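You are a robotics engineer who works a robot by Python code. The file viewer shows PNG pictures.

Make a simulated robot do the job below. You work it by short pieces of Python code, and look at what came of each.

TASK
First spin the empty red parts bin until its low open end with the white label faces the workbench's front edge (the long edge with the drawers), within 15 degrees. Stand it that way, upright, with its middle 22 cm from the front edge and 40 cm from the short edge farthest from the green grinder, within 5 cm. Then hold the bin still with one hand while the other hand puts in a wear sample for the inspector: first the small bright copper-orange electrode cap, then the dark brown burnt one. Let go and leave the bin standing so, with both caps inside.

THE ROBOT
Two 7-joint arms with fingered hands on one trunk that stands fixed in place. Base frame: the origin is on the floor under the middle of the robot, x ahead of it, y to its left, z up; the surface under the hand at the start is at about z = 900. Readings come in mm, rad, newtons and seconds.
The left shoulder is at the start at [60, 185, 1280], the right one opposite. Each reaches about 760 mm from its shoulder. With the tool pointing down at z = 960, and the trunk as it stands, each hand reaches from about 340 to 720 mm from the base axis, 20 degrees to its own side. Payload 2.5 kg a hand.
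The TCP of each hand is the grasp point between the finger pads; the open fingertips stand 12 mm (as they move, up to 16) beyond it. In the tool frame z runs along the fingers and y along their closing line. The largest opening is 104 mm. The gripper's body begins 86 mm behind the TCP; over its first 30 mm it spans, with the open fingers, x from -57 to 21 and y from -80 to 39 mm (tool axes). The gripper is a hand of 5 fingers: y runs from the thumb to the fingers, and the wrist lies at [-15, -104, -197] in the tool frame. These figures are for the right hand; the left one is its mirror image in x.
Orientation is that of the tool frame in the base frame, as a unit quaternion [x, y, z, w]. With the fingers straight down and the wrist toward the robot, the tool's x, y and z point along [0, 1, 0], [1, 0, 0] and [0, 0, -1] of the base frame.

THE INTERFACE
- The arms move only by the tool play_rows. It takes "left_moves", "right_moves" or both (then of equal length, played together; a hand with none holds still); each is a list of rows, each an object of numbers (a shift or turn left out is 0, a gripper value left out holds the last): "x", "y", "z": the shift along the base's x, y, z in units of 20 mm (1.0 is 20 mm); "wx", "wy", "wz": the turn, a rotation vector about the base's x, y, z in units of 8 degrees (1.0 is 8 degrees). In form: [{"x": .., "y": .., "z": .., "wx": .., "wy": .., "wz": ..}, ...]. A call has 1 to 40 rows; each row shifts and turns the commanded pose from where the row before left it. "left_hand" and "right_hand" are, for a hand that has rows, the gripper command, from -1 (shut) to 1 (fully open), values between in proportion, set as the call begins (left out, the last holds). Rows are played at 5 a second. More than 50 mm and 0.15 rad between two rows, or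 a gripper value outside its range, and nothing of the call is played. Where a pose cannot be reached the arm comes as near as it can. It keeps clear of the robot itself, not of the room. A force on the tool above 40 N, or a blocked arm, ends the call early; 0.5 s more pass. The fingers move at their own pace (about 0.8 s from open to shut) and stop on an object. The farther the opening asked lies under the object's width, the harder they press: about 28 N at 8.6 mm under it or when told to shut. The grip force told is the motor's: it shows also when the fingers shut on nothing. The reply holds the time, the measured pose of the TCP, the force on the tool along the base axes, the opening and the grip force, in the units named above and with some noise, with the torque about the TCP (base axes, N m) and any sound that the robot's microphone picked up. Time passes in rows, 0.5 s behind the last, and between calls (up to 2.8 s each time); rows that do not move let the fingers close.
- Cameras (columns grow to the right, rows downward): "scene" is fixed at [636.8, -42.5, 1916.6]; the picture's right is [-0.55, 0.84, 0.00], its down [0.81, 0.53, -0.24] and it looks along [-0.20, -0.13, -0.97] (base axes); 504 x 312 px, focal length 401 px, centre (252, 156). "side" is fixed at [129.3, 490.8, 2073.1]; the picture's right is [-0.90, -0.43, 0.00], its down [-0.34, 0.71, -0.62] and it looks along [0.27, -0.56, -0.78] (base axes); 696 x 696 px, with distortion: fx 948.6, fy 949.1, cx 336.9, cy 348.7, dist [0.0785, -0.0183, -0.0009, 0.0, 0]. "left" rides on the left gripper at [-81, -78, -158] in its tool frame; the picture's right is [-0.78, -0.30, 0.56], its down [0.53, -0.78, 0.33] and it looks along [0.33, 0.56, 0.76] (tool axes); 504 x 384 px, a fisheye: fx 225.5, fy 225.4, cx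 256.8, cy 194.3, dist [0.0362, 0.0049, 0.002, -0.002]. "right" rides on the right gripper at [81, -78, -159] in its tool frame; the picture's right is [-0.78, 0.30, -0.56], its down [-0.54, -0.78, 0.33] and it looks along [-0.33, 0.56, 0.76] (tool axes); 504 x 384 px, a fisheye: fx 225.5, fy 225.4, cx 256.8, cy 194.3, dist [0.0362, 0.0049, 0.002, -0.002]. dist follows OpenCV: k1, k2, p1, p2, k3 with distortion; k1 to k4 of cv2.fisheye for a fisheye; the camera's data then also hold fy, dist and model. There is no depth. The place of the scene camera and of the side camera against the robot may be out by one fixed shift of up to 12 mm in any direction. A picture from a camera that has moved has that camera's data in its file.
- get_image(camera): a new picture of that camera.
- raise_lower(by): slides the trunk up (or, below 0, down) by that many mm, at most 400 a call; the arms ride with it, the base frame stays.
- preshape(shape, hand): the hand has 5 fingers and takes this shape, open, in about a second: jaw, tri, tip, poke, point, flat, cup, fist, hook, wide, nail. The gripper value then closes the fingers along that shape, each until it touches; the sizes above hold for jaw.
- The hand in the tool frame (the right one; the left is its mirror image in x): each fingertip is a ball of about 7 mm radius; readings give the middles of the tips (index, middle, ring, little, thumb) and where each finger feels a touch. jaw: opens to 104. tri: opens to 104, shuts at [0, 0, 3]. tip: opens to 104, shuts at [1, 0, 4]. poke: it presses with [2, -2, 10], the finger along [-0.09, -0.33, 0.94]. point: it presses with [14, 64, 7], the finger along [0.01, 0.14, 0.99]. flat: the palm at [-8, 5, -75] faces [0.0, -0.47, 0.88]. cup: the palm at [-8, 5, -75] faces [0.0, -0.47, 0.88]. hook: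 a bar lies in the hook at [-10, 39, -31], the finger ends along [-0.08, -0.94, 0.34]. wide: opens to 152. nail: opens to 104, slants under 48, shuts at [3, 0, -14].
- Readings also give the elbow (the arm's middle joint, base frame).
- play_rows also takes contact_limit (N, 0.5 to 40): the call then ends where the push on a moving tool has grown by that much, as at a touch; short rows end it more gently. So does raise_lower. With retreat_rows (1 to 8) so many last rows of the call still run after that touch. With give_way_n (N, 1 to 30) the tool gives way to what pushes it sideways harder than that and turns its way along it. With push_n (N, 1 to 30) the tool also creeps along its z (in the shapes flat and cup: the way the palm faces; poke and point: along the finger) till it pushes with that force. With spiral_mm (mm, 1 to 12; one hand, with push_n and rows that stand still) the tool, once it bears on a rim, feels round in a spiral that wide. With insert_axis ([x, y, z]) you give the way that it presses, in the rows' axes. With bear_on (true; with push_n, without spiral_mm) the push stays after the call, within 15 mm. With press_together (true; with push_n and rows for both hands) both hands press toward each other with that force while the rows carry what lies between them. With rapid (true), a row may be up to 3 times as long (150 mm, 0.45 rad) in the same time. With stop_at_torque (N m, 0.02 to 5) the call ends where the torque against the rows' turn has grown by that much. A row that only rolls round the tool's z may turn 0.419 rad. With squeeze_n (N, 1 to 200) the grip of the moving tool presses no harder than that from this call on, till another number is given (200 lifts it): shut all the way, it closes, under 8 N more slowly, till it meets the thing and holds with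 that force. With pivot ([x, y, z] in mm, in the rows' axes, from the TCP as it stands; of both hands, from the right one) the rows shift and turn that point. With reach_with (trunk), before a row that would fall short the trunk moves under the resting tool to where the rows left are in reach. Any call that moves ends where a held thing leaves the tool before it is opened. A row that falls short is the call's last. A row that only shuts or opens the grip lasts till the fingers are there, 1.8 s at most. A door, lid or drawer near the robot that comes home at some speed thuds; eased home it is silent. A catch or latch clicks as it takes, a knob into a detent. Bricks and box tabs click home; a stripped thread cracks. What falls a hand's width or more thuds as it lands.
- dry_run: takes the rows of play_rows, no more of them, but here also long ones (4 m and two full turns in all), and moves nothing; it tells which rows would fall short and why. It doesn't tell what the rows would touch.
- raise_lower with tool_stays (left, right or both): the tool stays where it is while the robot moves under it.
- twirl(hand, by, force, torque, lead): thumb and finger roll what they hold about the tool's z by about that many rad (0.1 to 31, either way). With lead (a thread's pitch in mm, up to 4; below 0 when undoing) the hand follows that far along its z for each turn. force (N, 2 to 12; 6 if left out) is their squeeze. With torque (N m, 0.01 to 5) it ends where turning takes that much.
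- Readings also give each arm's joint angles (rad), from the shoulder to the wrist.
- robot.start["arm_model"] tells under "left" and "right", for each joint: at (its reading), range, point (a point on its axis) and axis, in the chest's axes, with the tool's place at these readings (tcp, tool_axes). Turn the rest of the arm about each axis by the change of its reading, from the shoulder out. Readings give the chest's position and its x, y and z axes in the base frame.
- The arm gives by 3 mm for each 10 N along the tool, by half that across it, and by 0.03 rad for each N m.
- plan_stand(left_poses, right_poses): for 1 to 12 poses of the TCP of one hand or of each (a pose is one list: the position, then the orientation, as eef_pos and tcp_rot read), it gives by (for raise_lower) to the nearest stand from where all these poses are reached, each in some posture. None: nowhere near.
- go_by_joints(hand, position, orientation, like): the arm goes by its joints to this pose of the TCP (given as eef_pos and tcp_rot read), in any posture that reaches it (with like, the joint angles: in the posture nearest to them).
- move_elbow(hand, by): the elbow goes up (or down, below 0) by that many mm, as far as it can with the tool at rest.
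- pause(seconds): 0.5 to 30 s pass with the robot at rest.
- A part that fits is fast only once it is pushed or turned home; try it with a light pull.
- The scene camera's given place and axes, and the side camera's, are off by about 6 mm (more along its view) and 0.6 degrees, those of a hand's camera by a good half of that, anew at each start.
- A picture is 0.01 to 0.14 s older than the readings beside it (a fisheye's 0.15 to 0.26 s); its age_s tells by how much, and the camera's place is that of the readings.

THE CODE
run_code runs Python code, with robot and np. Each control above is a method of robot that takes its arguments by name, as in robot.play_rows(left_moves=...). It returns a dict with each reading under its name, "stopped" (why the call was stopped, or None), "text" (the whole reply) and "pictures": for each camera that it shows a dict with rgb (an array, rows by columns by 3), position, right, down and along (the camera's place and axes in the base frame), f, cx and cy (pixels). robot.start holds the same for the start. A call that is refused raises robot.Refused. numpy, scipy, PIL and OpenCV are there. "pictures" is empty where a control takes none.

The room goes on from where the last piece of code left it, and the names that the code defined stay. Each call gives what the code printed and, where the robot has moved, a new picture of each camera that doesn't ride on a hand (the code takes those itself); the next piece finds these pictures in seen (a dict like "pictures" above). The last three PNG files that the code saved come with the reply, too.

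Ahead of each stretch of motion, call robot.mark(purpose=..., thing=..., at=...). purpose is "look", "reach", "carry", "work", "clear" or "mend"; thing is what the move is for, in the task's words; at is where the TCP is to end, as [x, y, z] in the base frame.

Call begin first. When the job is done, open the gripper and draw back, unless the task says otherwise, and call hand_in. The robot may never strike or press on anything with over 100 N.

Request:
begin()

```text
The code runs in /workdir/runs/start0.
time_s: 0.0
left_eef_pos: [520.0, 109.0, 1308.4]
left_tcp_rot: [0.707, 0.707, 0.0, 0.0]
left_ft_force: [-0.1, -0.4, -0.6]
left_torque: [-0.01, -0.03, 0.01]
left_width: 103.4
left_grasp_force: 0.1
left_shape: jaw
left_fingertips: [[-5.8, 58.2, 2.6], [10.8, 59.0, 4.2], [28.5, 61.0, 0.3], [42.7, 56.7, -19.0], [-0.3, -58.6, 1.6]]
left_joint angles: [1.649, 0.368, -0.768, 1.433, 0.913, -1.983, 0.703]
left_elbow: [314.3, 270.6, 1317.7]
right_eef_pos: [386.3, -303.3, 1326.9]
right_tcp_rot: [0.707, 0.707, 0.0, 0.0]
right_ft_force: [-0.5, 0.1, 1.0]
right_torque: [-0.01, 0.03, 0.02]
right_width: 103.7
right_grasp_force: 0.0
right_shape: jaw
right_fingertips: [[6.0, 58.3, 2.5], [-10.3, 58.4, 4.1], [-27.7, 58.7, 0.0], [-43.4, 57.0, -19.4], [0.8, -58.5, 2.1]]
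right_joint angles: [1.695, 1.154, -0.682, 1.827, -1.679, 2.011, -2.583]
right_elbow: [178.7, -425.9, 1308.9]
trunk travel left (down, up): [-675.0, 265.0]
chest position: [0.7, 0.2, 1279.0]
chest axes: [[1.0, 0.0, 0.0], [0.0, 1.0, 0.0], [0.0, 0.0, 1.0]]
at 0 s; pictures: scene, side
```

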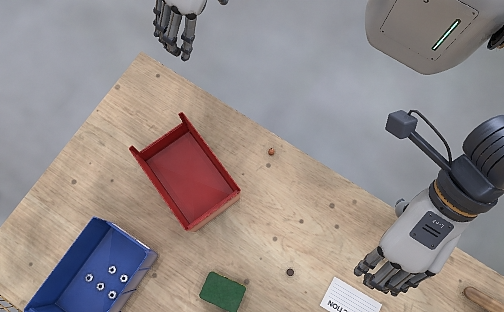

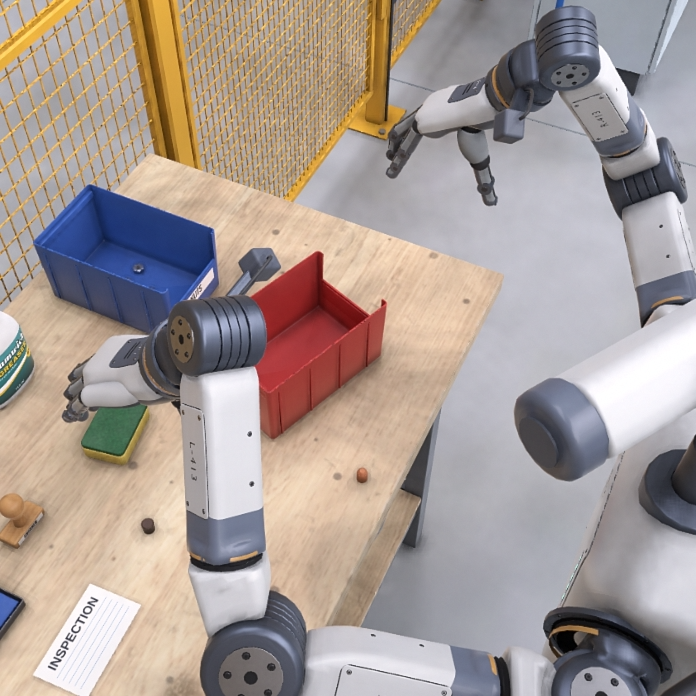

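```python
from PIL import Image
import cv2, json
print(robot.start.keys())
P=robot.start['pictures']
for k,v in P.items():
    print(k,{a:(b if a!='rgb' else b.shape) for a,b in v.items()})
def save(p,name,s=1,crop=None):
    im=Image.fromarray(np.asarray(p['rgb']).astype(np.uint8))
    if crop: im=im.crop(crop)
    im=im.resize((int(im.width*s),int(im.height*s)),Image.LANCZOS)
    im.save(name)
L=robot.get_image(camera='left'); R=robot.get_image(camera='right')
print(L.keys())
print(json.dumps(robot.start['arm_model'],default=str))
```

```text
dict_keys(['stopped', 'text', 'time_s', 'left_eef_pos', 'left_tcp_rot', 'left_ft_force', 'left_torque', 'left_width', 'left_grasp_force', 'left_shape', 'left_fingertips', 'left_joint angles', 'left_elbow', 'right_eef_pos', 'right_tcp_rot', 'right_ft_force', 'right_torque', 'right_width', 'right_grasp_force', 'right_shape', 'right_fingertips', 'right_joint angles', 'right_elbow', 'trunk travel left (down, up)', 'chest position', 'chest axes', 'pictures', 'arm_model'])
scene {'position': array([ 636.8,  -42.5, 1916.6]), 'right': array([-0.5451,  0.8384,  0.    ]), 'down': array([ 0.8136,  0.529 , -0.2413]), 'along': array([-0.2023, -0.1315, -0.9705]), 'f': 400.6, 'cx': 252.0, 'cy': 156.0, 'age_s': 0.033, 'rgb': (312, 504, 3)}
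right {'position': array([ 306.9, -220.8, 1486.7]), 'right': array([ 0.2968, -0.7758,  0.5569]), 'down': array([-0.7769, -0.5352, -0.3315]), 'along': array([ 0.5552, -0.3343, -0.7616]), 'f': 225.5, 'cx': 256.8, 'cy': 194.3, 'fy': 225.4, 'dist': array([ 0.0362,  0.0049,  0.002 , -0.002 ]), 'model': 'fisheye', 'age_s': 0.183, 'rgb': (384, 504, 3)}
left {'position': array([ 441.7,   27.1, 1468.7]), 'right': array([-0.2967, -0.7757, -0.557 ]), 'down': array([-0.7758,  0.5359, -0.333 ]), 'along': array([ 0.5569,  0.3334, -0.7608]), 'f': 225.5, 'cx': 256.8, 'cy': 194.3, 'fy': 225.4, 'dist': array([ 0.0362,  0.0049,  0.002 , -0.002 ]), 'model': 'fisheye', 'age_s': 0.208, 'rgb': (384, 504, 3)}
side {'position': array([ 129.3,  490.8, 2073.1]), 'right': array([-0.9016, -0.4326,  0.    ]), 'down': array([-0.3394,  0.7074, -0.62  ]), 'along': array([ 0.2682, -0.559 , -0.7846]), 'f': 948.6, 'cx': 336.9, 'cy': 348.7, 'fy': 949.1, 'dist': array([ 0.0785, -0.0183, -0.0009,  0.    ,  0.    ]), 'model': 'radial', 'age_s': 0.028, 'rgb': (696, 696, 3)}
dict_keys(['stopped', 'text', 'taken', 'pictures'])
{"left": {"at": [1.65003, 0.36826, -0.76829, 1.43379, 0.91246, -1.982, 0.70319], "range": [[-1.15192, 2.96706], [-0.40143, 2.56563], [-2.56563, 2.56563], [0.03491, 2.51327], [-2.86234, 2.86234], [-2.00713, 2.00713], [-3.00197, 3.00197]], "point": [[60.0, 126.2, 0.0], [60.0, 185.0, 0.0], [135.3, 214.2, 6.0], [315.0, 269.2, 34.7], [359.3, 228.8, 95.7], [415.5, 123.9, 226.5], [448.6, 124.0, 182.6]], "axis": [[0.0, -1.0, 0.0], [-0.0792, 0.0, 0.9969], [-0.93, -0.36, -0.0739], [0.3131, -0.6709, -0.6722], [-0.3177, 0.593, -0.7399], [-0.5164, -0.7626, -0.3895], [-0.602, -0.0002, 0.7985]], "slides": [false, false, false, false, false, false, false], "tcp": [519.9, 109.0, 29.3], "tool_axes": [[0.0, 1.0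, 0.0003], [1.0, 0.0, 0.0002], [0.0002, 0.0003, -1.0]]}, "right": {"at": [1.69541, 1.15314, -0.6819, 1.82771, -1.67813, 2.00992, -2.58361], "range": [[-1.15192, 2.96706], [-0.40143, 2.56563], [-2.56563, 2.56563], [0.03491, 2.51327], [-2.86234, 2.86234], [-2.00713, 2.00713], [-3.00197, 3.00197]], "point": [[60.0, -126.2, 0.0], [60.0, -185.0, 0.0], [92.6, -259.0, 4.1], [178.2, -426.7, 30.4], [218.1, -403.2, 102.4], [281.2, -318.4, 244.1], [314.3, -318.4, 200.2]], "axis": [[0.0, -1.0, 0.0], [0.1243, 0.0, -0.9922], [0.4024, -0.9141, 0.0504], [-0.7825, -0.3149, 0.5371], [0.3572, 0.4795, 0.8016], [-0.4231, 0.8481, -0.3188], [0.6018, 0.0, -0.7986]], "slides": [false, false, false, false, false, false, false], "tcp": [385.7, -303.4, 46.9], "tool_axes": [[-0.0002, 1.0, -0.0001], [1.0, 0.0002, 0.0], [0.0, -0.0001, -1.0]]}}
at 0 s; pictures: none, as the robot has not moved
```

```python
save(P['left'],'l.png',2.5); save(P['right'],'r.png',2.5); save(P['scene'],'s.png',3)
```

```text
at 0 s; pictures: l.png, r.png, s.png
```

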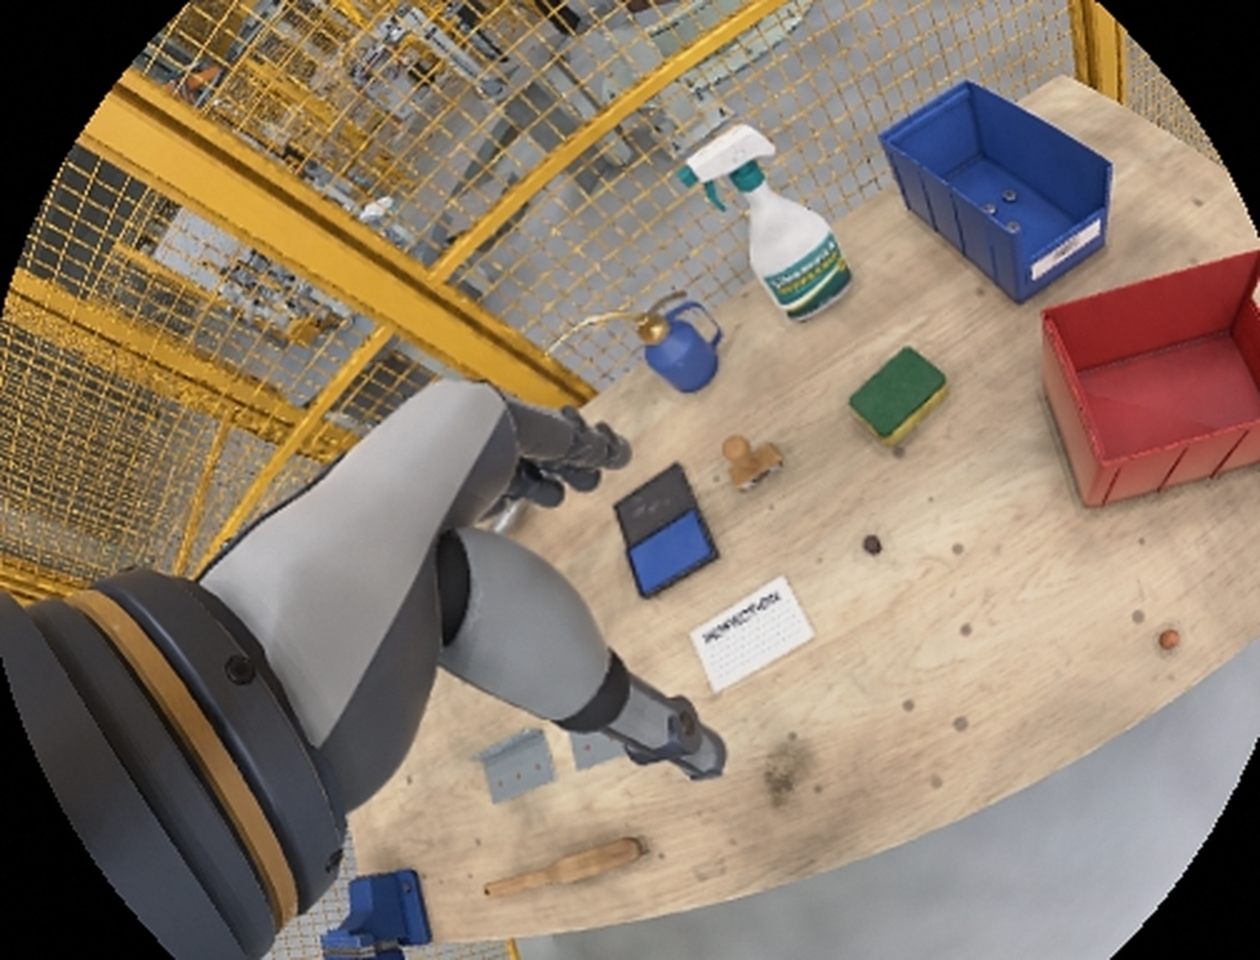

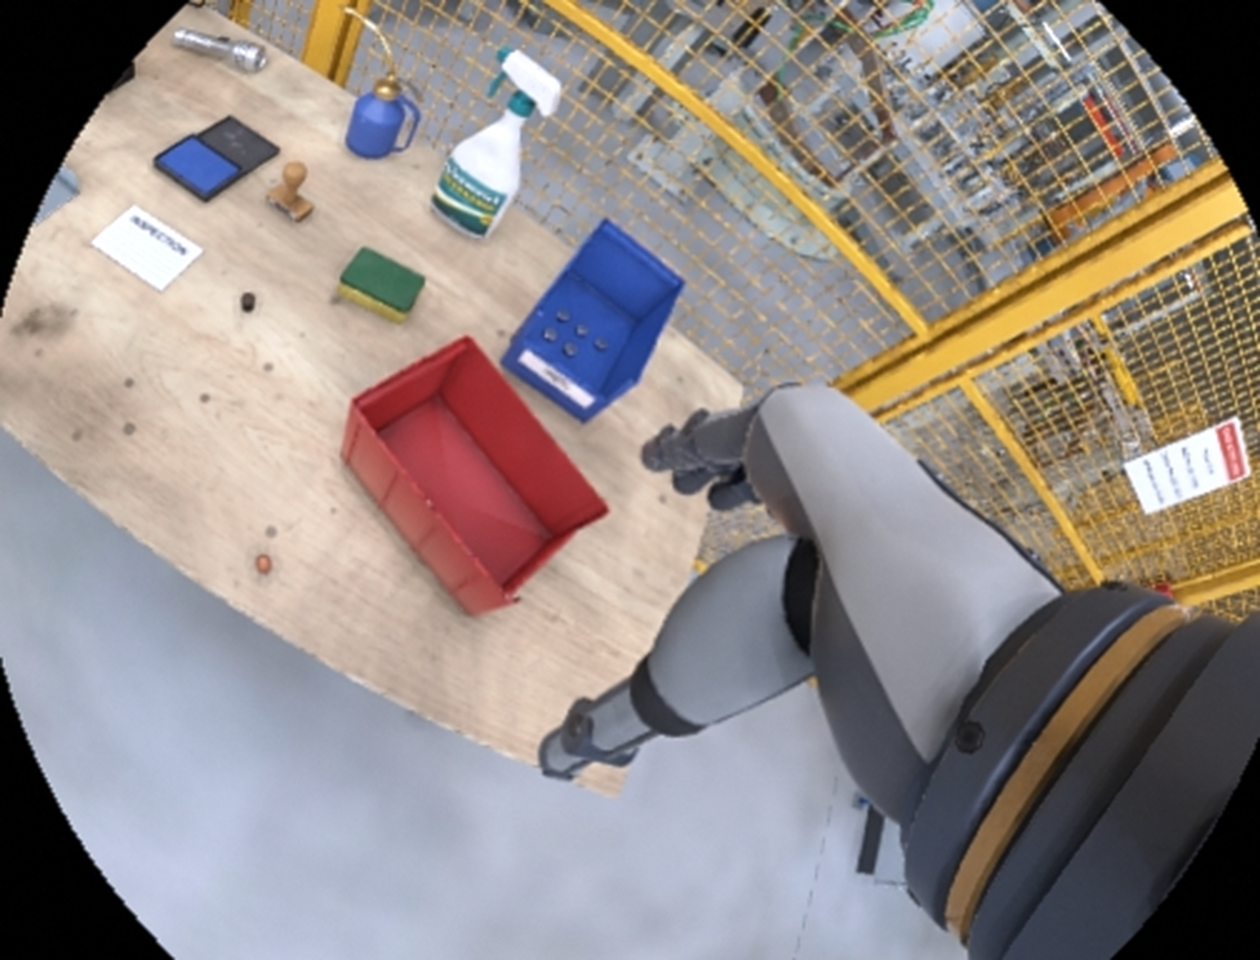

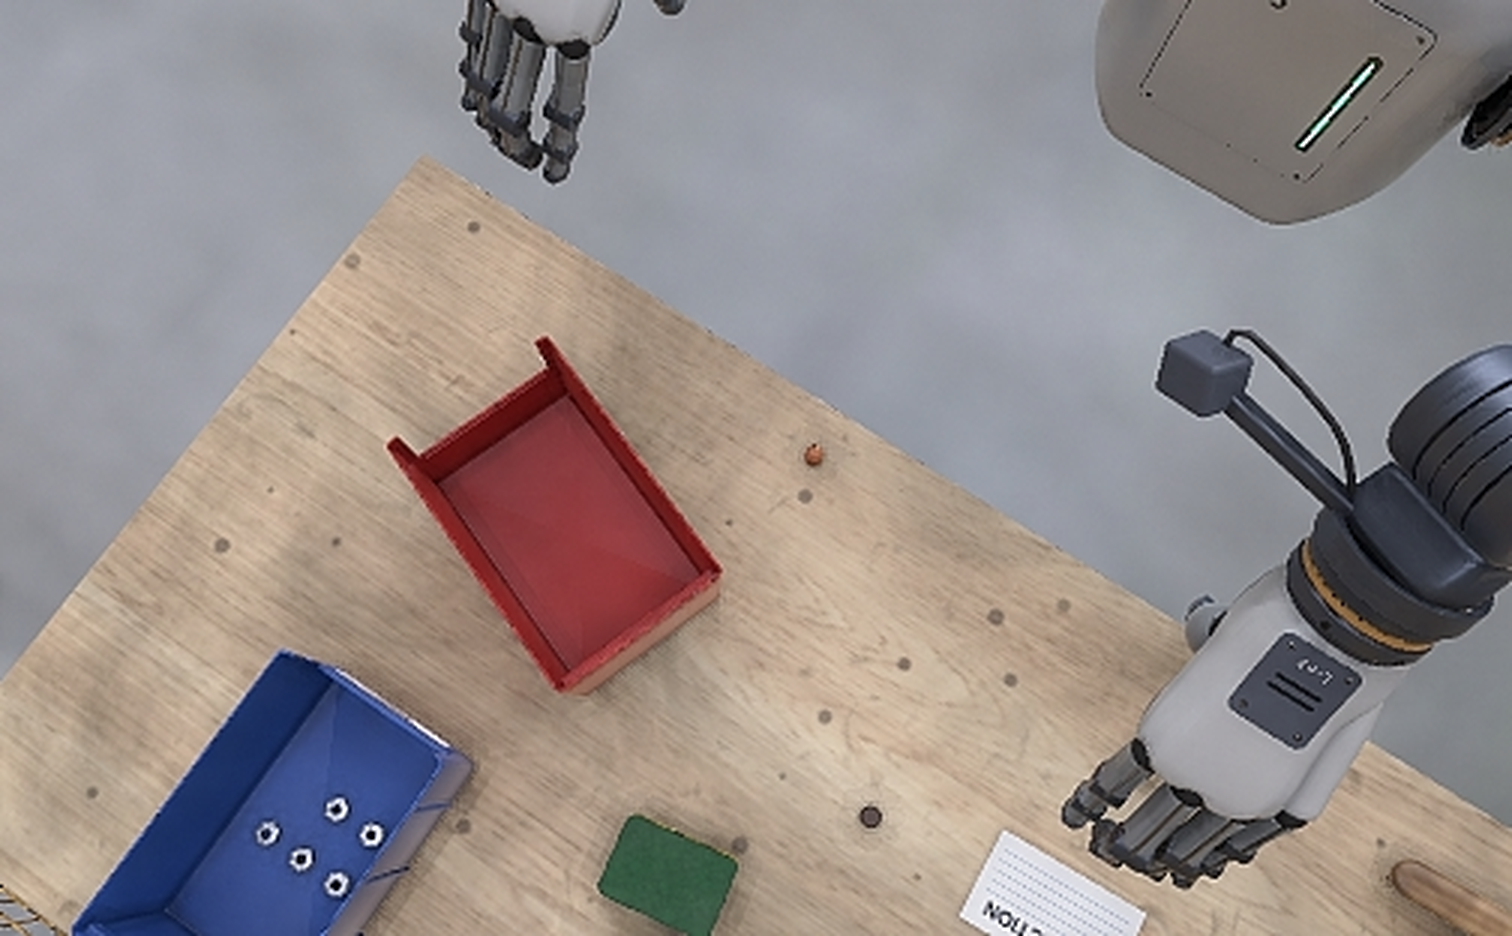

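```python
def ray(p,u,v):
    f=p['f']; fy=p.get('fy',f)
    K=np.array([[f,0,p['cx']],[0,fy,p['cy']],[0,0,1.]])
    pt=np.array([[[u,v]]],float)
    m=p.get('model')
    if m=='fisheye':
        x=(u-p['cx'])/f; y=(v-p['cy'])/fy; td=np.hypot(x,y); k=p['dist']; t=td
        for _ in range(20):
            t=td/(1+k[0]*t**2+k[1]*t**4+k[2]*t**6+k[3]*t**8)
        d=np.array([x/td*np.sin(t),y/td*np.sin(t),np.cos(t)]) if td>1e-9 else np.array([0,0,1.])
    elif m=='radial':
        x,y=cv2.undistortPoints(pt,K,np.array(p['dist'],float))[0,0]; d=np.array([x,y,1.])
    else:
        d=np.array([(u-p['cx'])/f,(v-p['cy'])/fy,1.])
    w=d[0]*np.array(p['right'])+d[1]*np.array(p['down'])+d[2]*np.array(p['along'])
    return np.array(p['position'],float), w/np.linalg.norm(w)
def onz(p,u,v,z):
    o,d=ray(p,u,v); return o+d*(z-o[2])/d[2]
def proj(p,X):
    X=np.asarray(X,float)-np.array(p['position'])
    c=np.array([X@p['right'],X@p['down'],X@p['along']])
    f=p['f']; fy=p.get('fy',f); m=p.get('model')
    if m=='fisheye':
        r=np.hypot(c[0],c[1]); t=np.arctan2(r,c[2]); k=p['dist']
        td=t*(1+k[0]*t**2+k[1]*t**4+k[2]*t**6+k[3]*t**8)
        return np.array([p['cx']+f*td*c[0]/r,p['cy']+fy*td*c[1]/r])
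    x,y=c[0]/c[2],c[1]/c[2]
    if m=='radial':
        k1,k2,p1,p2,k3=p['dist']; r2=x*x+y*y; s=1+k1*r2+k2*r2*r2+k3*r2**3
        x,y=x*s+2*p1*x*y+p2*(r2+2*x*x), y*s+p1*(r2+2*y*y)+2*p2*x*y
    return np.array([p['cx']+f*x,p['cy']+fy*y])
def tri(obs):
    A=np.zeros((3,3)); b=np.zeros(3); rs=[]
    for p,u,v in obs:
        o,d=ray(p,u,v); M=np.eye(3)-np.outer(d,d); A+=M; b+=M@o; rs.append((o,M))
    X=np.linalg.solve(A,b)
    return X.round(1),[round(float(np.linalg.norm(M@(X-o))),1) for o,M in rs]
def zoom(p,name,box,s,step=10,pts=None):
    from PIL import ImageDraw
    im=Image.fromarray(np.asarray(p['rgb']).astype(np.uint8)).crop(box)
    im=im.resize((im.width*s,im.height*s),Image.BICUBIC); d=ImageDraw.Draw(im)
    for u in range((box[0]//step+1)*step,box[2],step):
        x=(u-box[0]+.5)*s; d.line([(x,0),(x,8)],fill='yellow'); d.text((x+2,8),str(u),fill='yellow')
    for v in range((box[1]//step+1)*step,box[3],step):
        y=(v-box[1]+.5)*s; d.line([(0,y),(8,y)],fill='yellow'); d.text((10,y-4),str(v),fill='yellow')
    if pts is not None:
        for X in pts:
            u,v=proj(p,X); x=(u-box[0]+.5)*s; y=(v-box[1]+.5)*s
            d.ellipse([x-3,y-3,x+3,y+3],outline='cyan')
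    im.save(name)
zoom(P['side'],'a.png',(220,230,420,500),5)
zoom(P['scene'],'b.png',(115,95,305,290),6)
zoom(P['right'],'c.png',(85,105,265,260),7)
```

```text
at 0 s; pictures: a.png, b.png, c.png
```

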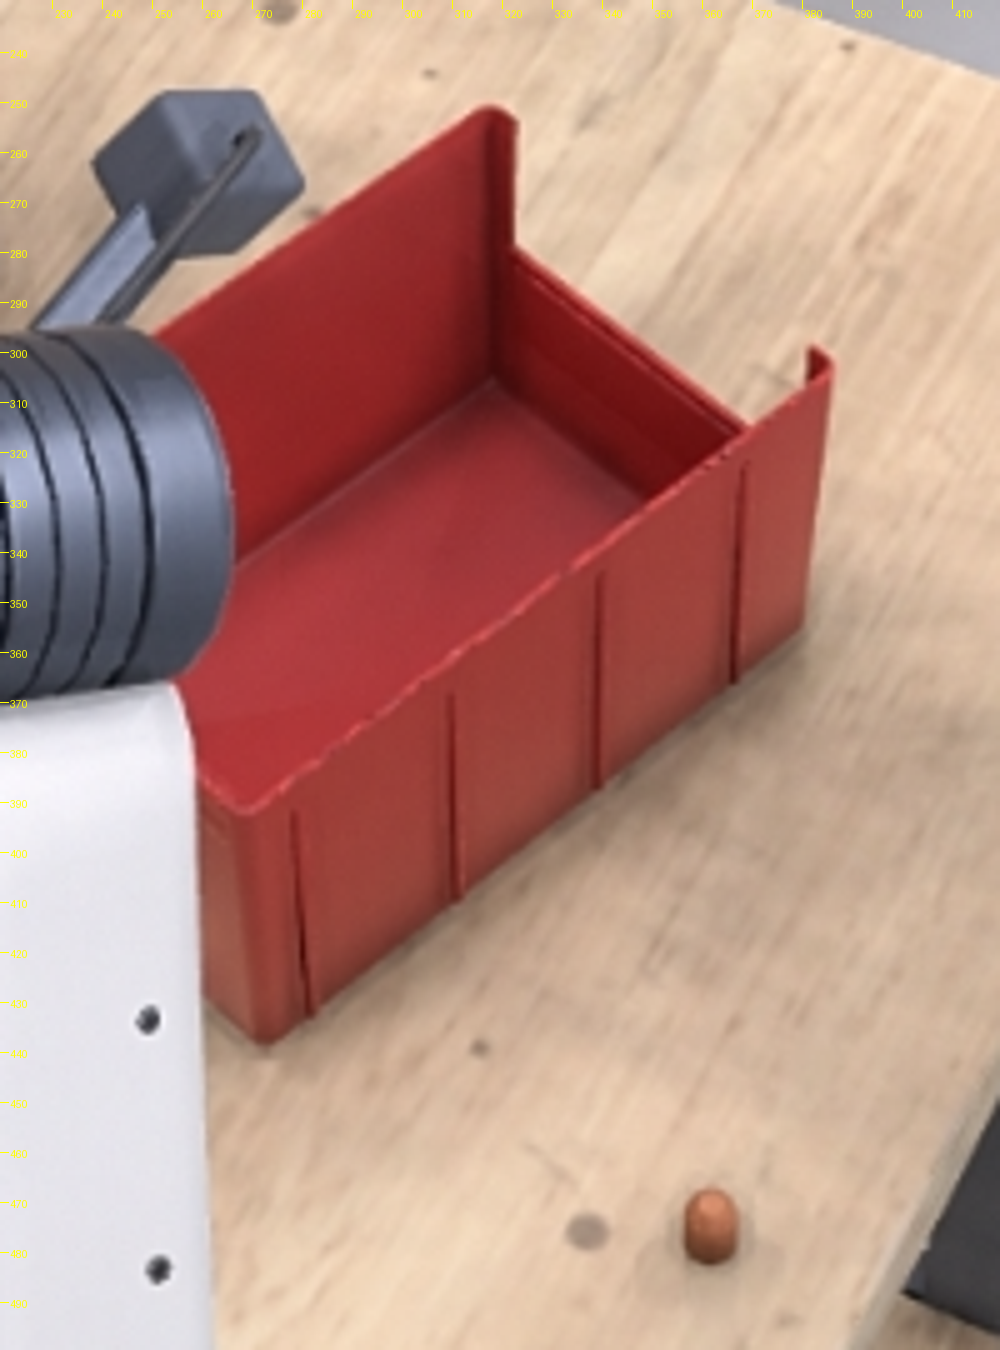

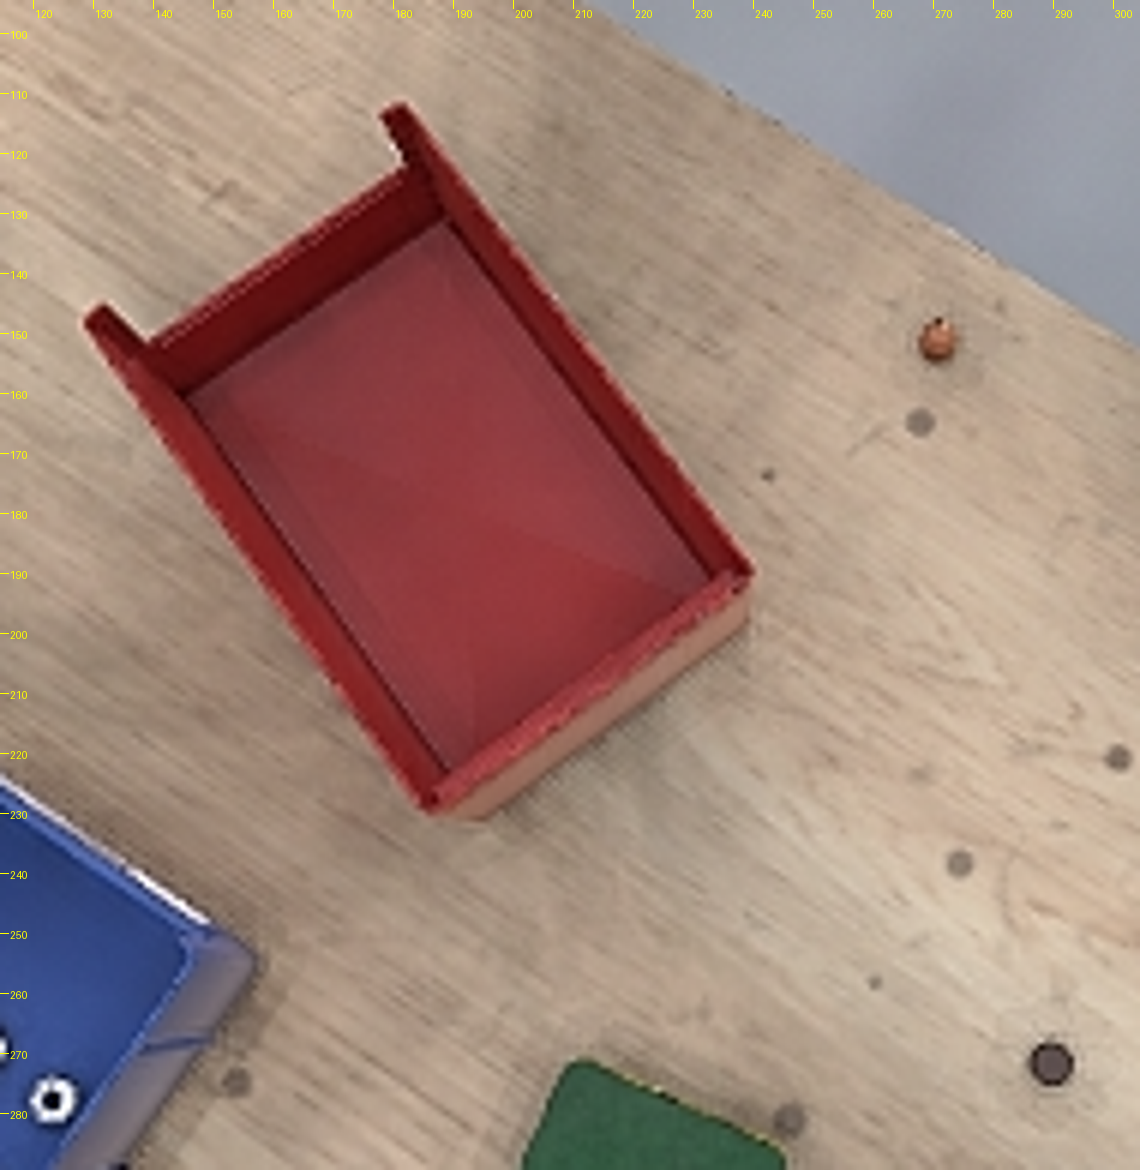

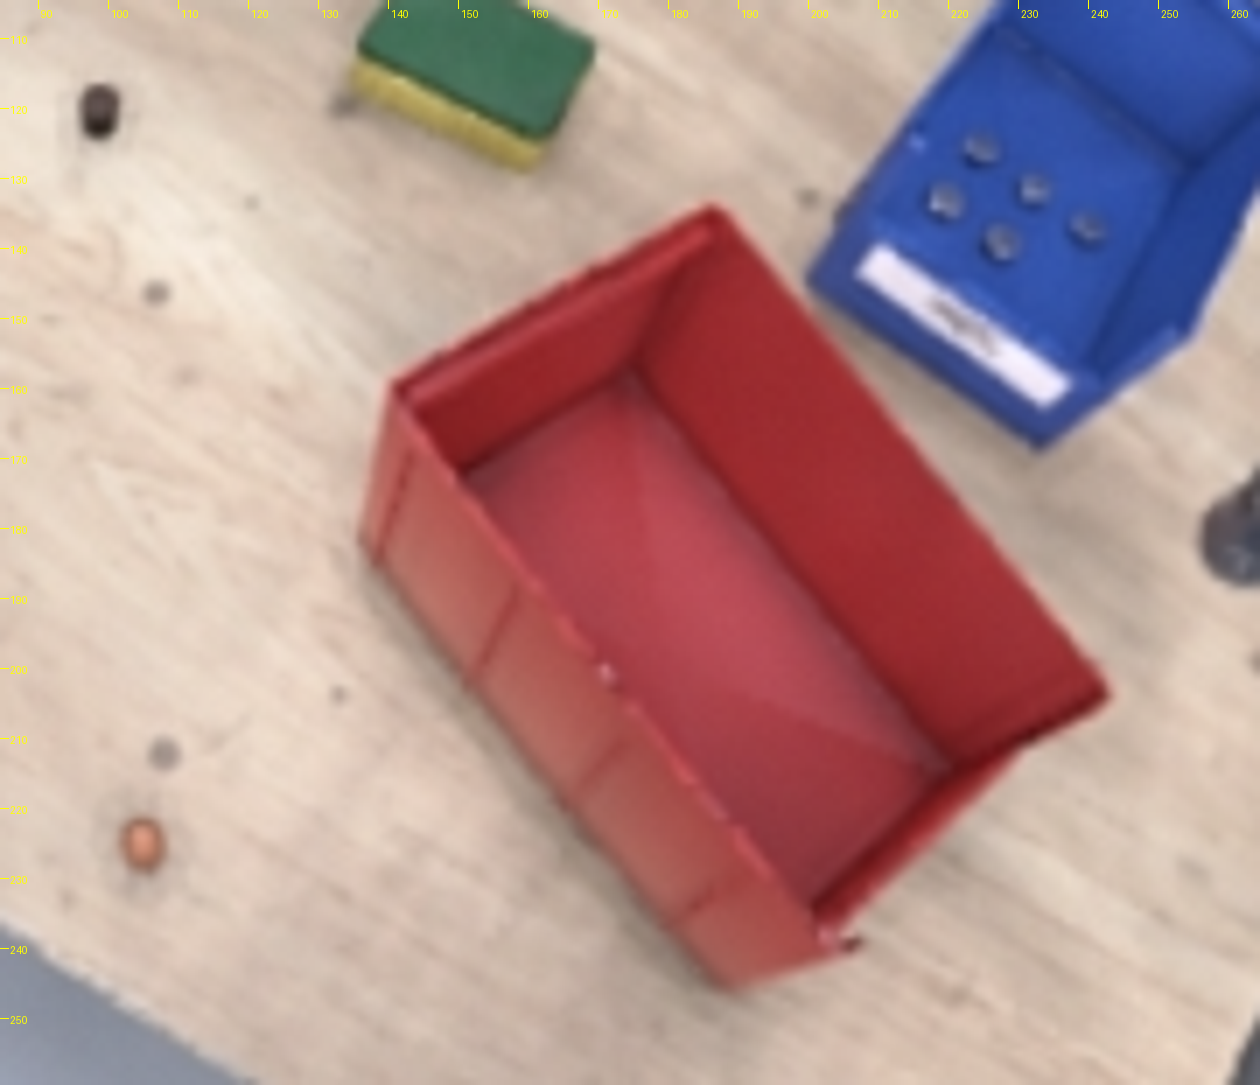

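```python
S,D,Lc,Rc=P['scene'],P['side'],P['left'],P['right']
zoom(Lc,'a.png',(330,90,504,280),7)
print('knot',tri([(S,267.9,164.9),(D,337,475.9),(Rc,107.9,212.1)]))
print('knot small',tri([(S,242.5,173.5),(D,315.4,439),(Rc,132.8,203.7)]))
print('orange',tri([(S,270.8,151.2),(D,361.8,474.6),(Rc,104.8,225),(Lc,467.3,255.1)]))
print('brown',tri([(S,289.7,271.7),(D,148,525.5),(Rc,98.7,120.4),(Lc,348.6,217.4)]))
print('top near closed',tri([(S,240,190),(D,268.5,392),(Rc,140.5,159.5)]))
print('top far closed',tri([(S,185.5,230),(Rc,186.5,133.7),(Lc,417,124.5)]))
print('top far open',tri([(S,128.5,147.5),(D,317.5,250.5),(Rc,243,203)]))
print('top near open',tri([(S,182,111.5),(D,386.5,302),(Rc,205,241)]))
print('bot near closed',tri([(S,239.5,198.5),(D,272.5,438.5),(Rc,136,183)]))
print('bot near open',tri([(D,380.5,355.5),(Rc,188,246)]))
print('bench corner',tri([(S,141,51.5),(D,502,274),(Rc,247,318.5)]))
print('bench back corner',tri([(D,151,154),(Rc,297,153),(Lc,424,29.5)]))
```

```text
knot (array([ 426.3, -127. ,  921.3]), [3.7, 1.7, 2.9])
knot small (array([ 479.9, -168.2,  921.6]), [4.4, 1.1, 3.5])
orange (array([ 395.6, -138.1,  926.8]), [5.4, 2.7, 2.4, 5.7])
brown (array([619.5,  55. , 926.1]), [2.2, 0.9, 1.9, 3.8])
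top near closed (array([ 532.9, -138.4, 1042.4]), [2.8, 0.9, 2.2])
top far closed (array([ 670.6, -186.4, 1033.4]), [6.5, 4.5, 3.1])
top far open (array([ 589. , -398.6, 1042.3]), [6.8, 1.7, 8.4])
top near open (array([ 453.8, -347.7, 1046.5]), [5.2, 1.0, 5.6])
bot near closed (array([ 535.8, -142.9,  916.3]), [2.2, 1.5, 3.6])
bot near open (array([ 454.3, -337.4,  934.5]), [1.2, 1.2])
bench corner (array([ 347. , -588.5,  917.3]), [5.7, 2.8, 8.3])
bench back corner (array([1020.7, -577.7,  924.2]), [8.5, 3.8, 5.3])
at 0 s; pictures: a.png
```

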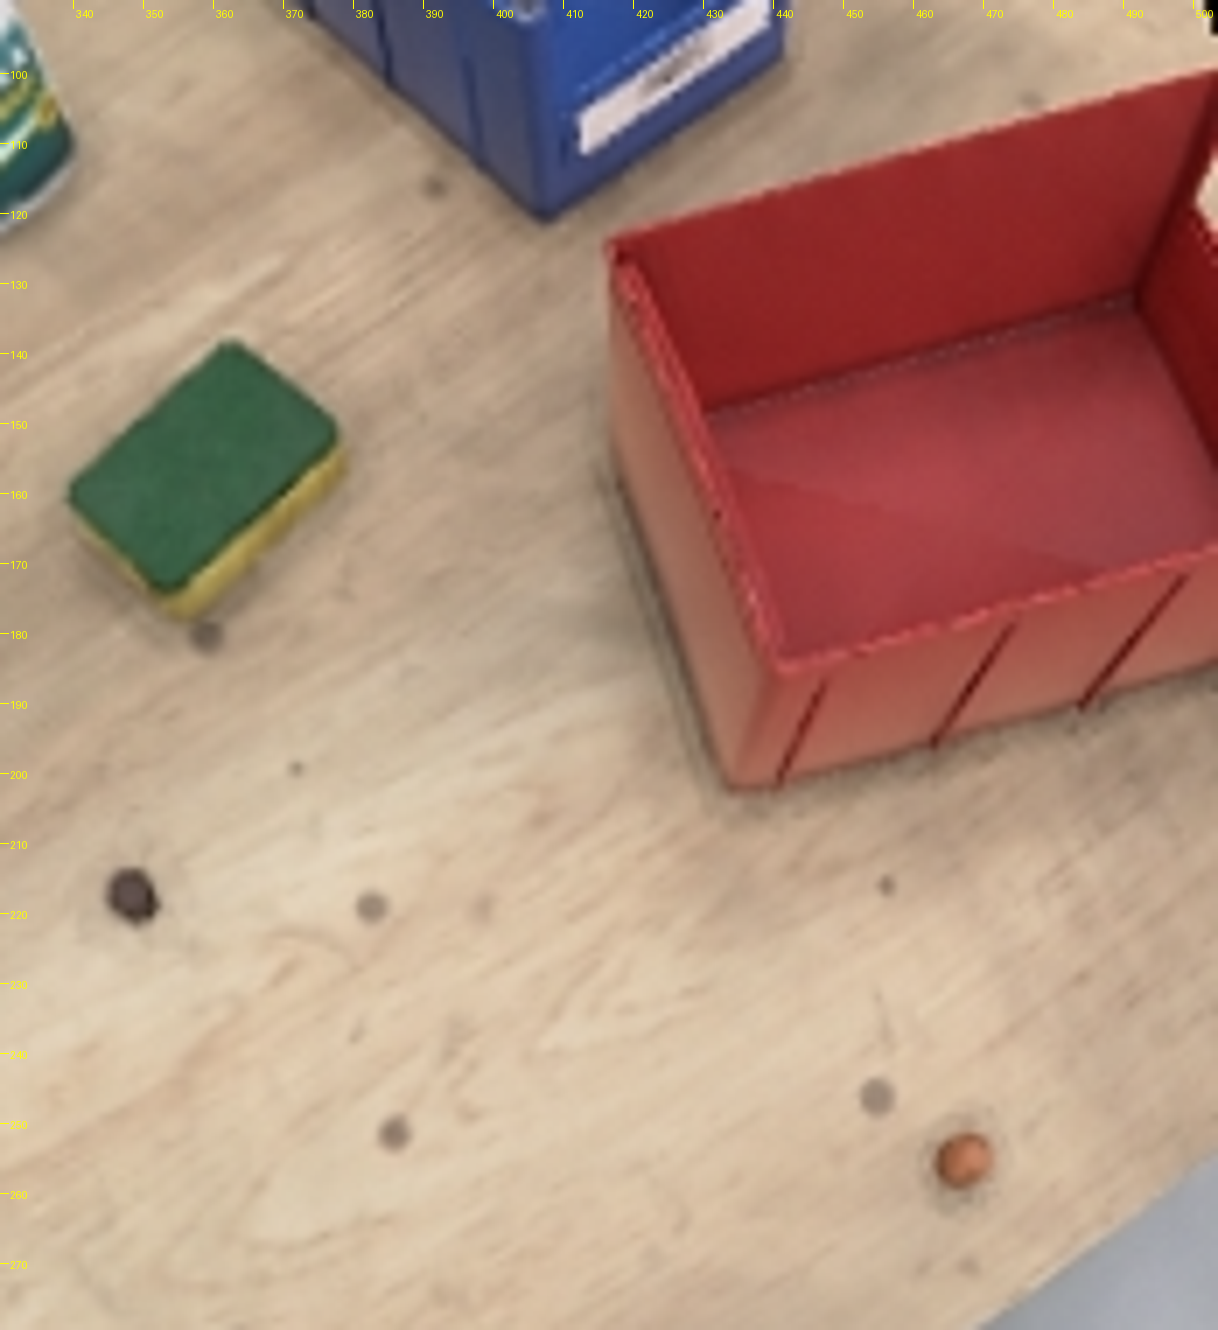

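```python
from scipy.optimize import least_squares
from scipy.spatial.transform import Rotation as Rot
cams={'S':S,'D':D,'L':Lc,'R':Rc}
def blob(p,u,v,r=4):
    g=np.asarray(p['rgb']).astype(float).mean(2)
    for _ in range(3):
        u0,v0=int(round(u)),int(round(v)); w=g[v0-r:v0+r+1,u0-r:u0+r+1]
        bg=np.median(np.r_[w[0],w[-1],w[:,0],w[:,-1]]); a=np.clip(bg-w,0,None); a=np.clip(a-0.35*a.max(),0,None)
        yy,xx=np.mgrid[-r:r+1,-r:r+1]; u=u0+(a*xx).sum()/a.sum(); v=v0+(a*yy).sum()/a.sum()
    return round(u,2),round(v,2)
K=[dict(S=(267.9,164.9),D=(337,475.9),R=(107.9,212.1),L=(454.7,246.1)),
dict(S=(242.5,173.5),D=(315.4,439),R=(132.8,203.7),L=(456.1,215.9)),
dict(S=(274.3,238.3),R=(106.8,146.3),L=(382.5,219)),
dict(S=(301,220.7),R=(81.5,159),L=(385.8,251.4)),
dict(S=(260.3,258.3),R=(120.4,133.4),L=(371.7,199.2)),
dict(S=(153.8,275),R=(200,132.6),L=(391.5,116.2)),
dict(S=(331.5,205.2),L=(384,289),R=(51.5,171.3)),
dict(S=(336.5,226.3),L=(363,281.7),R=(51.5,153)),
dict(S=(157.5,75.3),D=(466,301)),
dict(S=(117,86.7),D=(441,262)),
dict(S=(73.7,181.3),D=(265.5,232),L=(479,80.7)),
dict(S=(111.7,180),D=(282,272),L=(477,103.5)),
]
for k in K:
    for c in k:
        b=blob(cams[c],*k[c],r=6 if c=='D' else 4)
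        if np.hypot(b[0]-k[c][0],b[1]-k[c][1])<2: k[c]=b
    print(k,tri([(cams[c],*k[c]) for c in k]))
zoom(D,'a.png',(130,130,520,340),3,20)
```

```text
{'S': (np.float64(267.97), np.float64(164.96)), 'D': (np.float64(337.09), np.float64(476.09)), 'R': (np.float64(107.88), np.float64(212.39)), 'L': (np.float64(454.76), np.float64(246.32))} (array([ 427.5, -126. ,  917.7]), [4.9, 2.3, 2.1, 5.4])
{'S': (np.float64(242.4), np.float64(173.92)), 'D': (np.float64(315.49), np.float64(439.13)), 'R': (np.float64(133.28), np.float64(203.54)), 'L': (np.float64(456.18), np.float64(215.99))} (array([ 482. , -167.6,  917.6]), [5.1, 2.4, 2.5, 5.1])
{'S': (np.float64(274.54), np.float64(238.43)), 'R': (np.float64(106.74), np.float64(146.55)), 'L': (np.float64(382.61), np.float64(219.23))} (array([573.5, -14.6, 915.6]), [4.0, 1.8, 4.0])
{'S': (np.float64(300.9), np.float64(220.93)), 'R': (np.float64(81.46), np.float64(158.82)), 'L': (np.float64(385.87), np.float64(251.45))} (array([502.9,  16.8, 917.5]), [3.7, 1.3, 4.2])
{'S': (np.float64(260.4), np.float64(258.44)), 'R': (np.float64(120.74), np.float64(133.29)), 'L': (np.float64(371.86), np.float64(199.34))} (array([632. , -18.2, 914.5]), [3.6, 1.6, 3.3])
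{'S': (np.float64(153.52), np.float64(274.75)), 'R': (200, 132.6), 'L': (391.5, 116.2)} (array([ 803.9, -209.2,  911.6]), [7.6, 4.7, 4.0])
{'S': (np.float64(331.41), np.float64(205.31)), 'L': (np.float64(383.73), np.float64(289.11)), 'R': (np.float64(51.16), np.float64(171.06))} (array([429.3,  60.1, 918.9]), [3.7, 4.4, 0.9])
{'S': (np.float64(336.38), np.float64(226.25)), 'L': (np.float64(362.95), np.float64(281.72)), 'R': (np.float64(51.15), np.float64(152.81))} (array([466.8,  95.8, 917.8]), [3.1, 4.1, 1.2])
{'S': (np.float64(157.38), np.float64(75.27)), 'D': (np.float64(465.9), np.float64(300.88))} (array([ 379.3, -515.8,  913.8]), [1.3, 1.3])
{'S': (np.float64(116.97), np.float64(86.87)), 'D': (441, 262)} (array([ 458.5, -608.1,  879. ]), [1.2, 1.2])
{'S': (np.float64(73.58), np.float64(181.36)), 'D': (265.5, 232), 'L': (np.float64(478.75), np.float64(80.59))} (array([ 736.1, -513.7,  915.5]), [9.2, 10.2, 5.7])
{'S': (np.float64(111.53), np.float64(180.19)), 'D': (282, 272), 'L': (477, 103.5)} (array([ 678.5, -441.3,  910.9]), [4.1, 2.5, 5.9])
at 0 s; pictures: a.png
```

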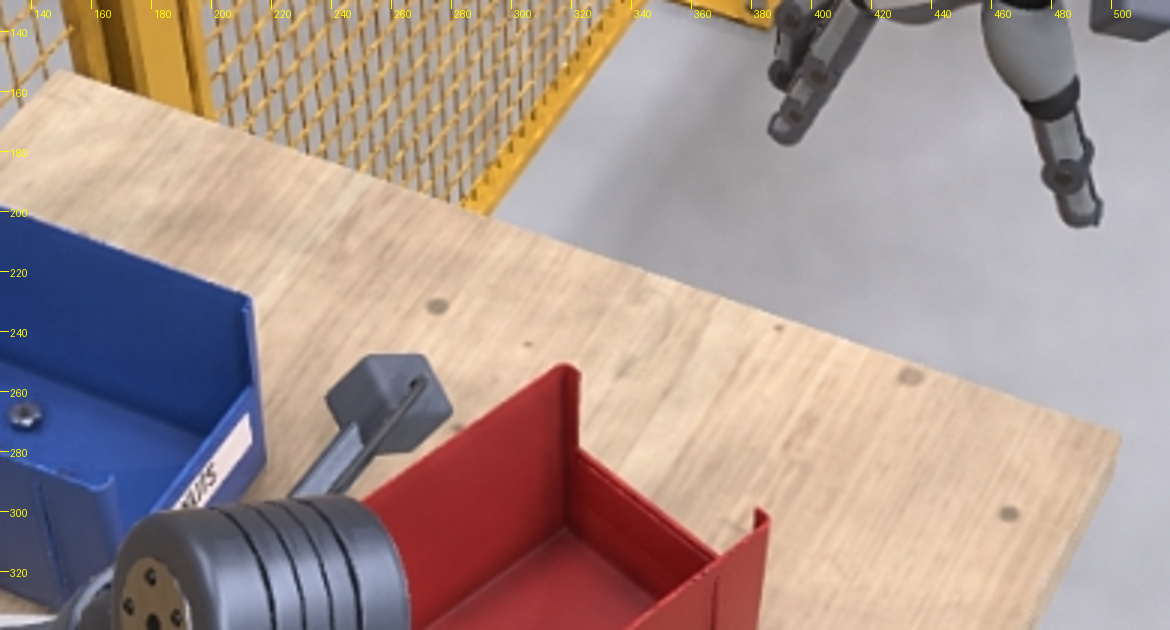

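```python
K[9]['D']=blob(D,433,255,6); K[10]['D']=blob(D,275.3,231.5,6)
K.append(dict(S=blob(S,97.3,110.3,3),D=blob(D,389,238.7,4)))
K.append(dict(S=blob(S,89.8,163,3),D=blob(D,305.5,244,4)))
K.append(dict(S=(141,51.7),D=(503,274.3)))
K.append(dict(D=(150,152.7),R=(297,153),L=(424,29.5)))
def adj(p,d):
    q=dict(p); Rm=Rot.from_rotvec(d[3:6]).as_matrix()
    q['position']=np.array(p['position'])+d[:3]
    for a in('right','down','along'): q[a]=Rm@np.array(p[a])
    return q
names=list(cams)
X0=np.array([tri([(cams[c],*k[c]) for c in k])[0][:2] for k in K])
anch=[('D',(444.6,-297.3,1324.4),(392,172)),('D',(327.8,-302.5,1324.8),(490,199)),('S',(444.6,-297.3,1324.4),(185,56)),('S',(578.2,103.2,1305.8),(358.5,271)),('S',(461.4,108.7,1306.8),(401,208))]
for c,X,uv in anch: print(c,proj(cams[c],X).round(1),uv)
def unpack(x):
    cs={c:adj(cams[c],x[6*i:6*i+6]+(np.r_[x[24:27],0,0,0] if c in'SD' else 0)) for i,c in enumerate(names)}
    return cs,x[27],x[28:].reshape(-1,2)
def res(x):
    cs,z,X=unpack(x); r=[]
    for k,xy in zip(K,X):
        for c in k: r+=list((proj(cs[c],[*xy,z])-k[c])/0.4)
    for c,Xa,uv in anch: r+=list((proj(cs[c],Xa)-uv)/2.0)
    for i,c in enumerate(names):
        s=(4,0.007) if c in 'SD' else (2.2,0.004)
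        r+=list(x[6*i:6*i+3]/s[0])+list(x[6*i+3:6*i+6]/s[1])
    r+=list(x[24:27]/6)
    return np.array(r)
sol=least_squares(res,np.r_[np.zeros(27),915,X0.ravel()],loss='soft_l1',x_scale='jac')
CS,ZT,XK=unpack(sol.x); print('ZT',ZT, 'cost',sol.cost); print(sol.x[:24].reshape(4,6).round(4),sol.x[24:27]); print(XK.round(1))
for c,X,uv in anch: print(c,proj(CS[c],X).round(1),uv)
S2,D2,L2,R2=CS['S'],CS['D'],CS['L'],CS['R']
print('orange',tri([(S2,270.8,151.2),(D2,361.8,474.6),(R2,104.8,225),(L2,467.3,255.1)]))
print('brown',tri([(S2,289.7,271.7),(D2,148,525.5),(R2,98.7,120.4),(L2,348.4,217.4)]))
print('top near closed',tri([(S2,240,190),(D2,268.5,392),(R2,140.5,159.5),(L2,441,185.5)]))
print('top far closed',tri([(S2,185.5,230),(R2,186.5,133.7),(L2,416,124)]))
print('top far open',tri([(S2,128.5,147.5),(D2,317.5,250.5),(R2,243,203)]))
print('top near open',tri([(S2,182,111.5),(D2,386.5,302),(R2,205,241)]))
print('bot near closed',tri([(S2,239.5,198.5),(D2,272.5,438.5),(R2,136,183),(L2,433.5,202.5)]))
print('low wall',tri([(S2,139,151.5),(D2,322.5,278.5)]))
def projN(p,X):
    X=X-np.array(p['position']); c=np.stack([X@p['right'],X@p['down'],X@p['along']],-1)
    f=p['f']; fy=p.get('fy',f); m=p.get('model')
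    if m=='fisheye':
        r=np.hypot(c[...,0],c[...,1]); t=np.arctan2(r,c[...,2]); k=p['dist']
        td=t*(1+k[0]*t**2+k[1]*t**4+k[2]*t**6+k[3]*t**8)
        return p['cx']+f*td*c[...,0]/r,p['cy']+fy*td*c[...,1]/r
    x,y=c[...,0]/c[...,2],c[...,1]/c[...,2]
    if m=='radial':
        k1,k2,p1,p2,k3=p['dist']; r2=x*x+y*y; s=1+k1*r2+k2*r2*r2
        x,y=x*s+2*p1*x*y+p2*(r2+2*x*x), y*s+p1*(r2+2*y*y)+2*p2*x*y
    return p['cx']+f*x,p['cy']+fy*y
def ortho(p,name,z,xr=(280,1080),yr=(-650,500),s=1.2,step=50,poly=None):
    from PIL import ImageDraw
    xs=xr[1]-np.arange(int((xr[1]-xr[0])*s))/s; ys=yr[1]-np.arange(int((yr[1]-yr[0])*s))/s
    Y,X=np.meshgrid(ys,xs); u,v=projN(p,np.stack([X,Y,np.full_like(X,z)],-1))
    im=Image.fromarray(cv2.remap(np.asarray(p['rgb']).astype(np.uint8),u.astype('f4'),v.astype('f4'),cv2.INTER_CUBIC)); d=ImageDraw.Draw(im)
    for x in range(int(np.ceil(xr[0]/step))*step,int(xr[1]),step):
        d.text((0,(xr[1]-x)*s),str(x),fill='yellow')
        for y in range(int(np.ceil(yr[0]/step))*step,int(yr[1]),step):
            a,b=(yr[1]-y)*s,(xr[1]-x)*s; d.line([(a-3,b),(a+3,b)],fill='cyan'); d.line([(a,b-3),(a,b+3)],fill='cyan')
    for y in range(int(np.ceil(yr[0]/step))*step,int(yr[1]),step): d.text(((yr[1]-y)*s,0),str(y),fill='yellow')
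    if poly is not None:
        for pl in poly: d.line([((yr[1]-q[1])*s,(xr[1]-q[0])*s) for q in list(pl)+[pl[0]]],fill='lime')
    im.save(name)
ortho(S2,'a.png',ZT); ortho(L2,'b.png',ZT,yr=(-650,1200),s=0.8); ortho(S2,'c.png',1040,xr=(400,720),yr=(-450,-90),s=3,step=20)
```

```text
D [385.4 177.3] (392, 172)
D [481.2 204. ] (490, 199)
S [184.6  64.2] (185, 56)
S [357.4 277. ] (358.5, 271)
S [398.7 211.7] (401, 208)
ZT 907.1614317992093 cost 10.306074876731312
[[ 1.4317e+00  9.4400e-01 -1.5602e+00  4.3000e-03  1.9000e-03  1.6000e-03]
 [ 6.5050e-01 -4.9020e-01 -5.7160e-01  1.2000e-03  3.1000e-03  3.3000e-03]
 [ 7.6000e-03 -3.9410e-01 -9.0930e-01  1.0000e-04 -1.3000e-03  1.0000e-03]
 [ 3.6100e-02 -1.6314e+00  1.9918e+00 -9.0000e-04 -1.5000e-03 -2.5000e-03]] [ 6.72789069  0.98525164 -6.95663346]
[[ 431.7 -125. ]
 [ 486.6 -166.7]
 [ 578.6  -12.4]
 [ 507.3   19.5]
 [ 637.4  -16.2]
 [ 809.2 -208.6]
 [ 432.6   63.6]
 [ 470.7   99.7]
 [ 386.4 -509.3]
 [ 473.  -580.2]
 [ 736.9 -513.6]
 [ 682.8 -435.6]
 [ 554.5 -582.9]
 [ 676.9 -509.6]
 [ 352.7 -589.9]
 [1039.7 -591.2]]
D [392.6 171.7] (392, 172)
D [489.2 198.9] (490, 199)
S [184.3  56.7] (185, 56)
S [358.4 271.4] (358.5, 271)
S [400.1 205.8] (401, 208)
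orange (array([ 399.4, -137. ,  916.9]), [0.7, 0.2, 1.0, 0.4])
brown (array([625.3,  58.3, 916.6]), [1.0, 1.3, 0.5, 1.2])
top near closed (array([ 539.9, -135.8, 1030.5]), [0.0, 0.6, 1.1, 0.8])
top far closed (array([ 677. , -185.6, 1027.7]), [1.0, 1.5, 1.3])
top far open (array([ 597.2, -400.3, 1028.7]), [1.3, 0.9, 1.7])
top near open (array([ 460.4, -349.5, 1031.3]), [0.2, 1.3, 1.4])
bot near closed (array([ 543. , -140.7,  903.2]), [1.9, 2.0, 2.9, 1.5])
low wall (array([ 588.3, -396.5,  975.1]), [0.0, 0.0])
at 0 s; pictures: a.png, b.png, c.png
```

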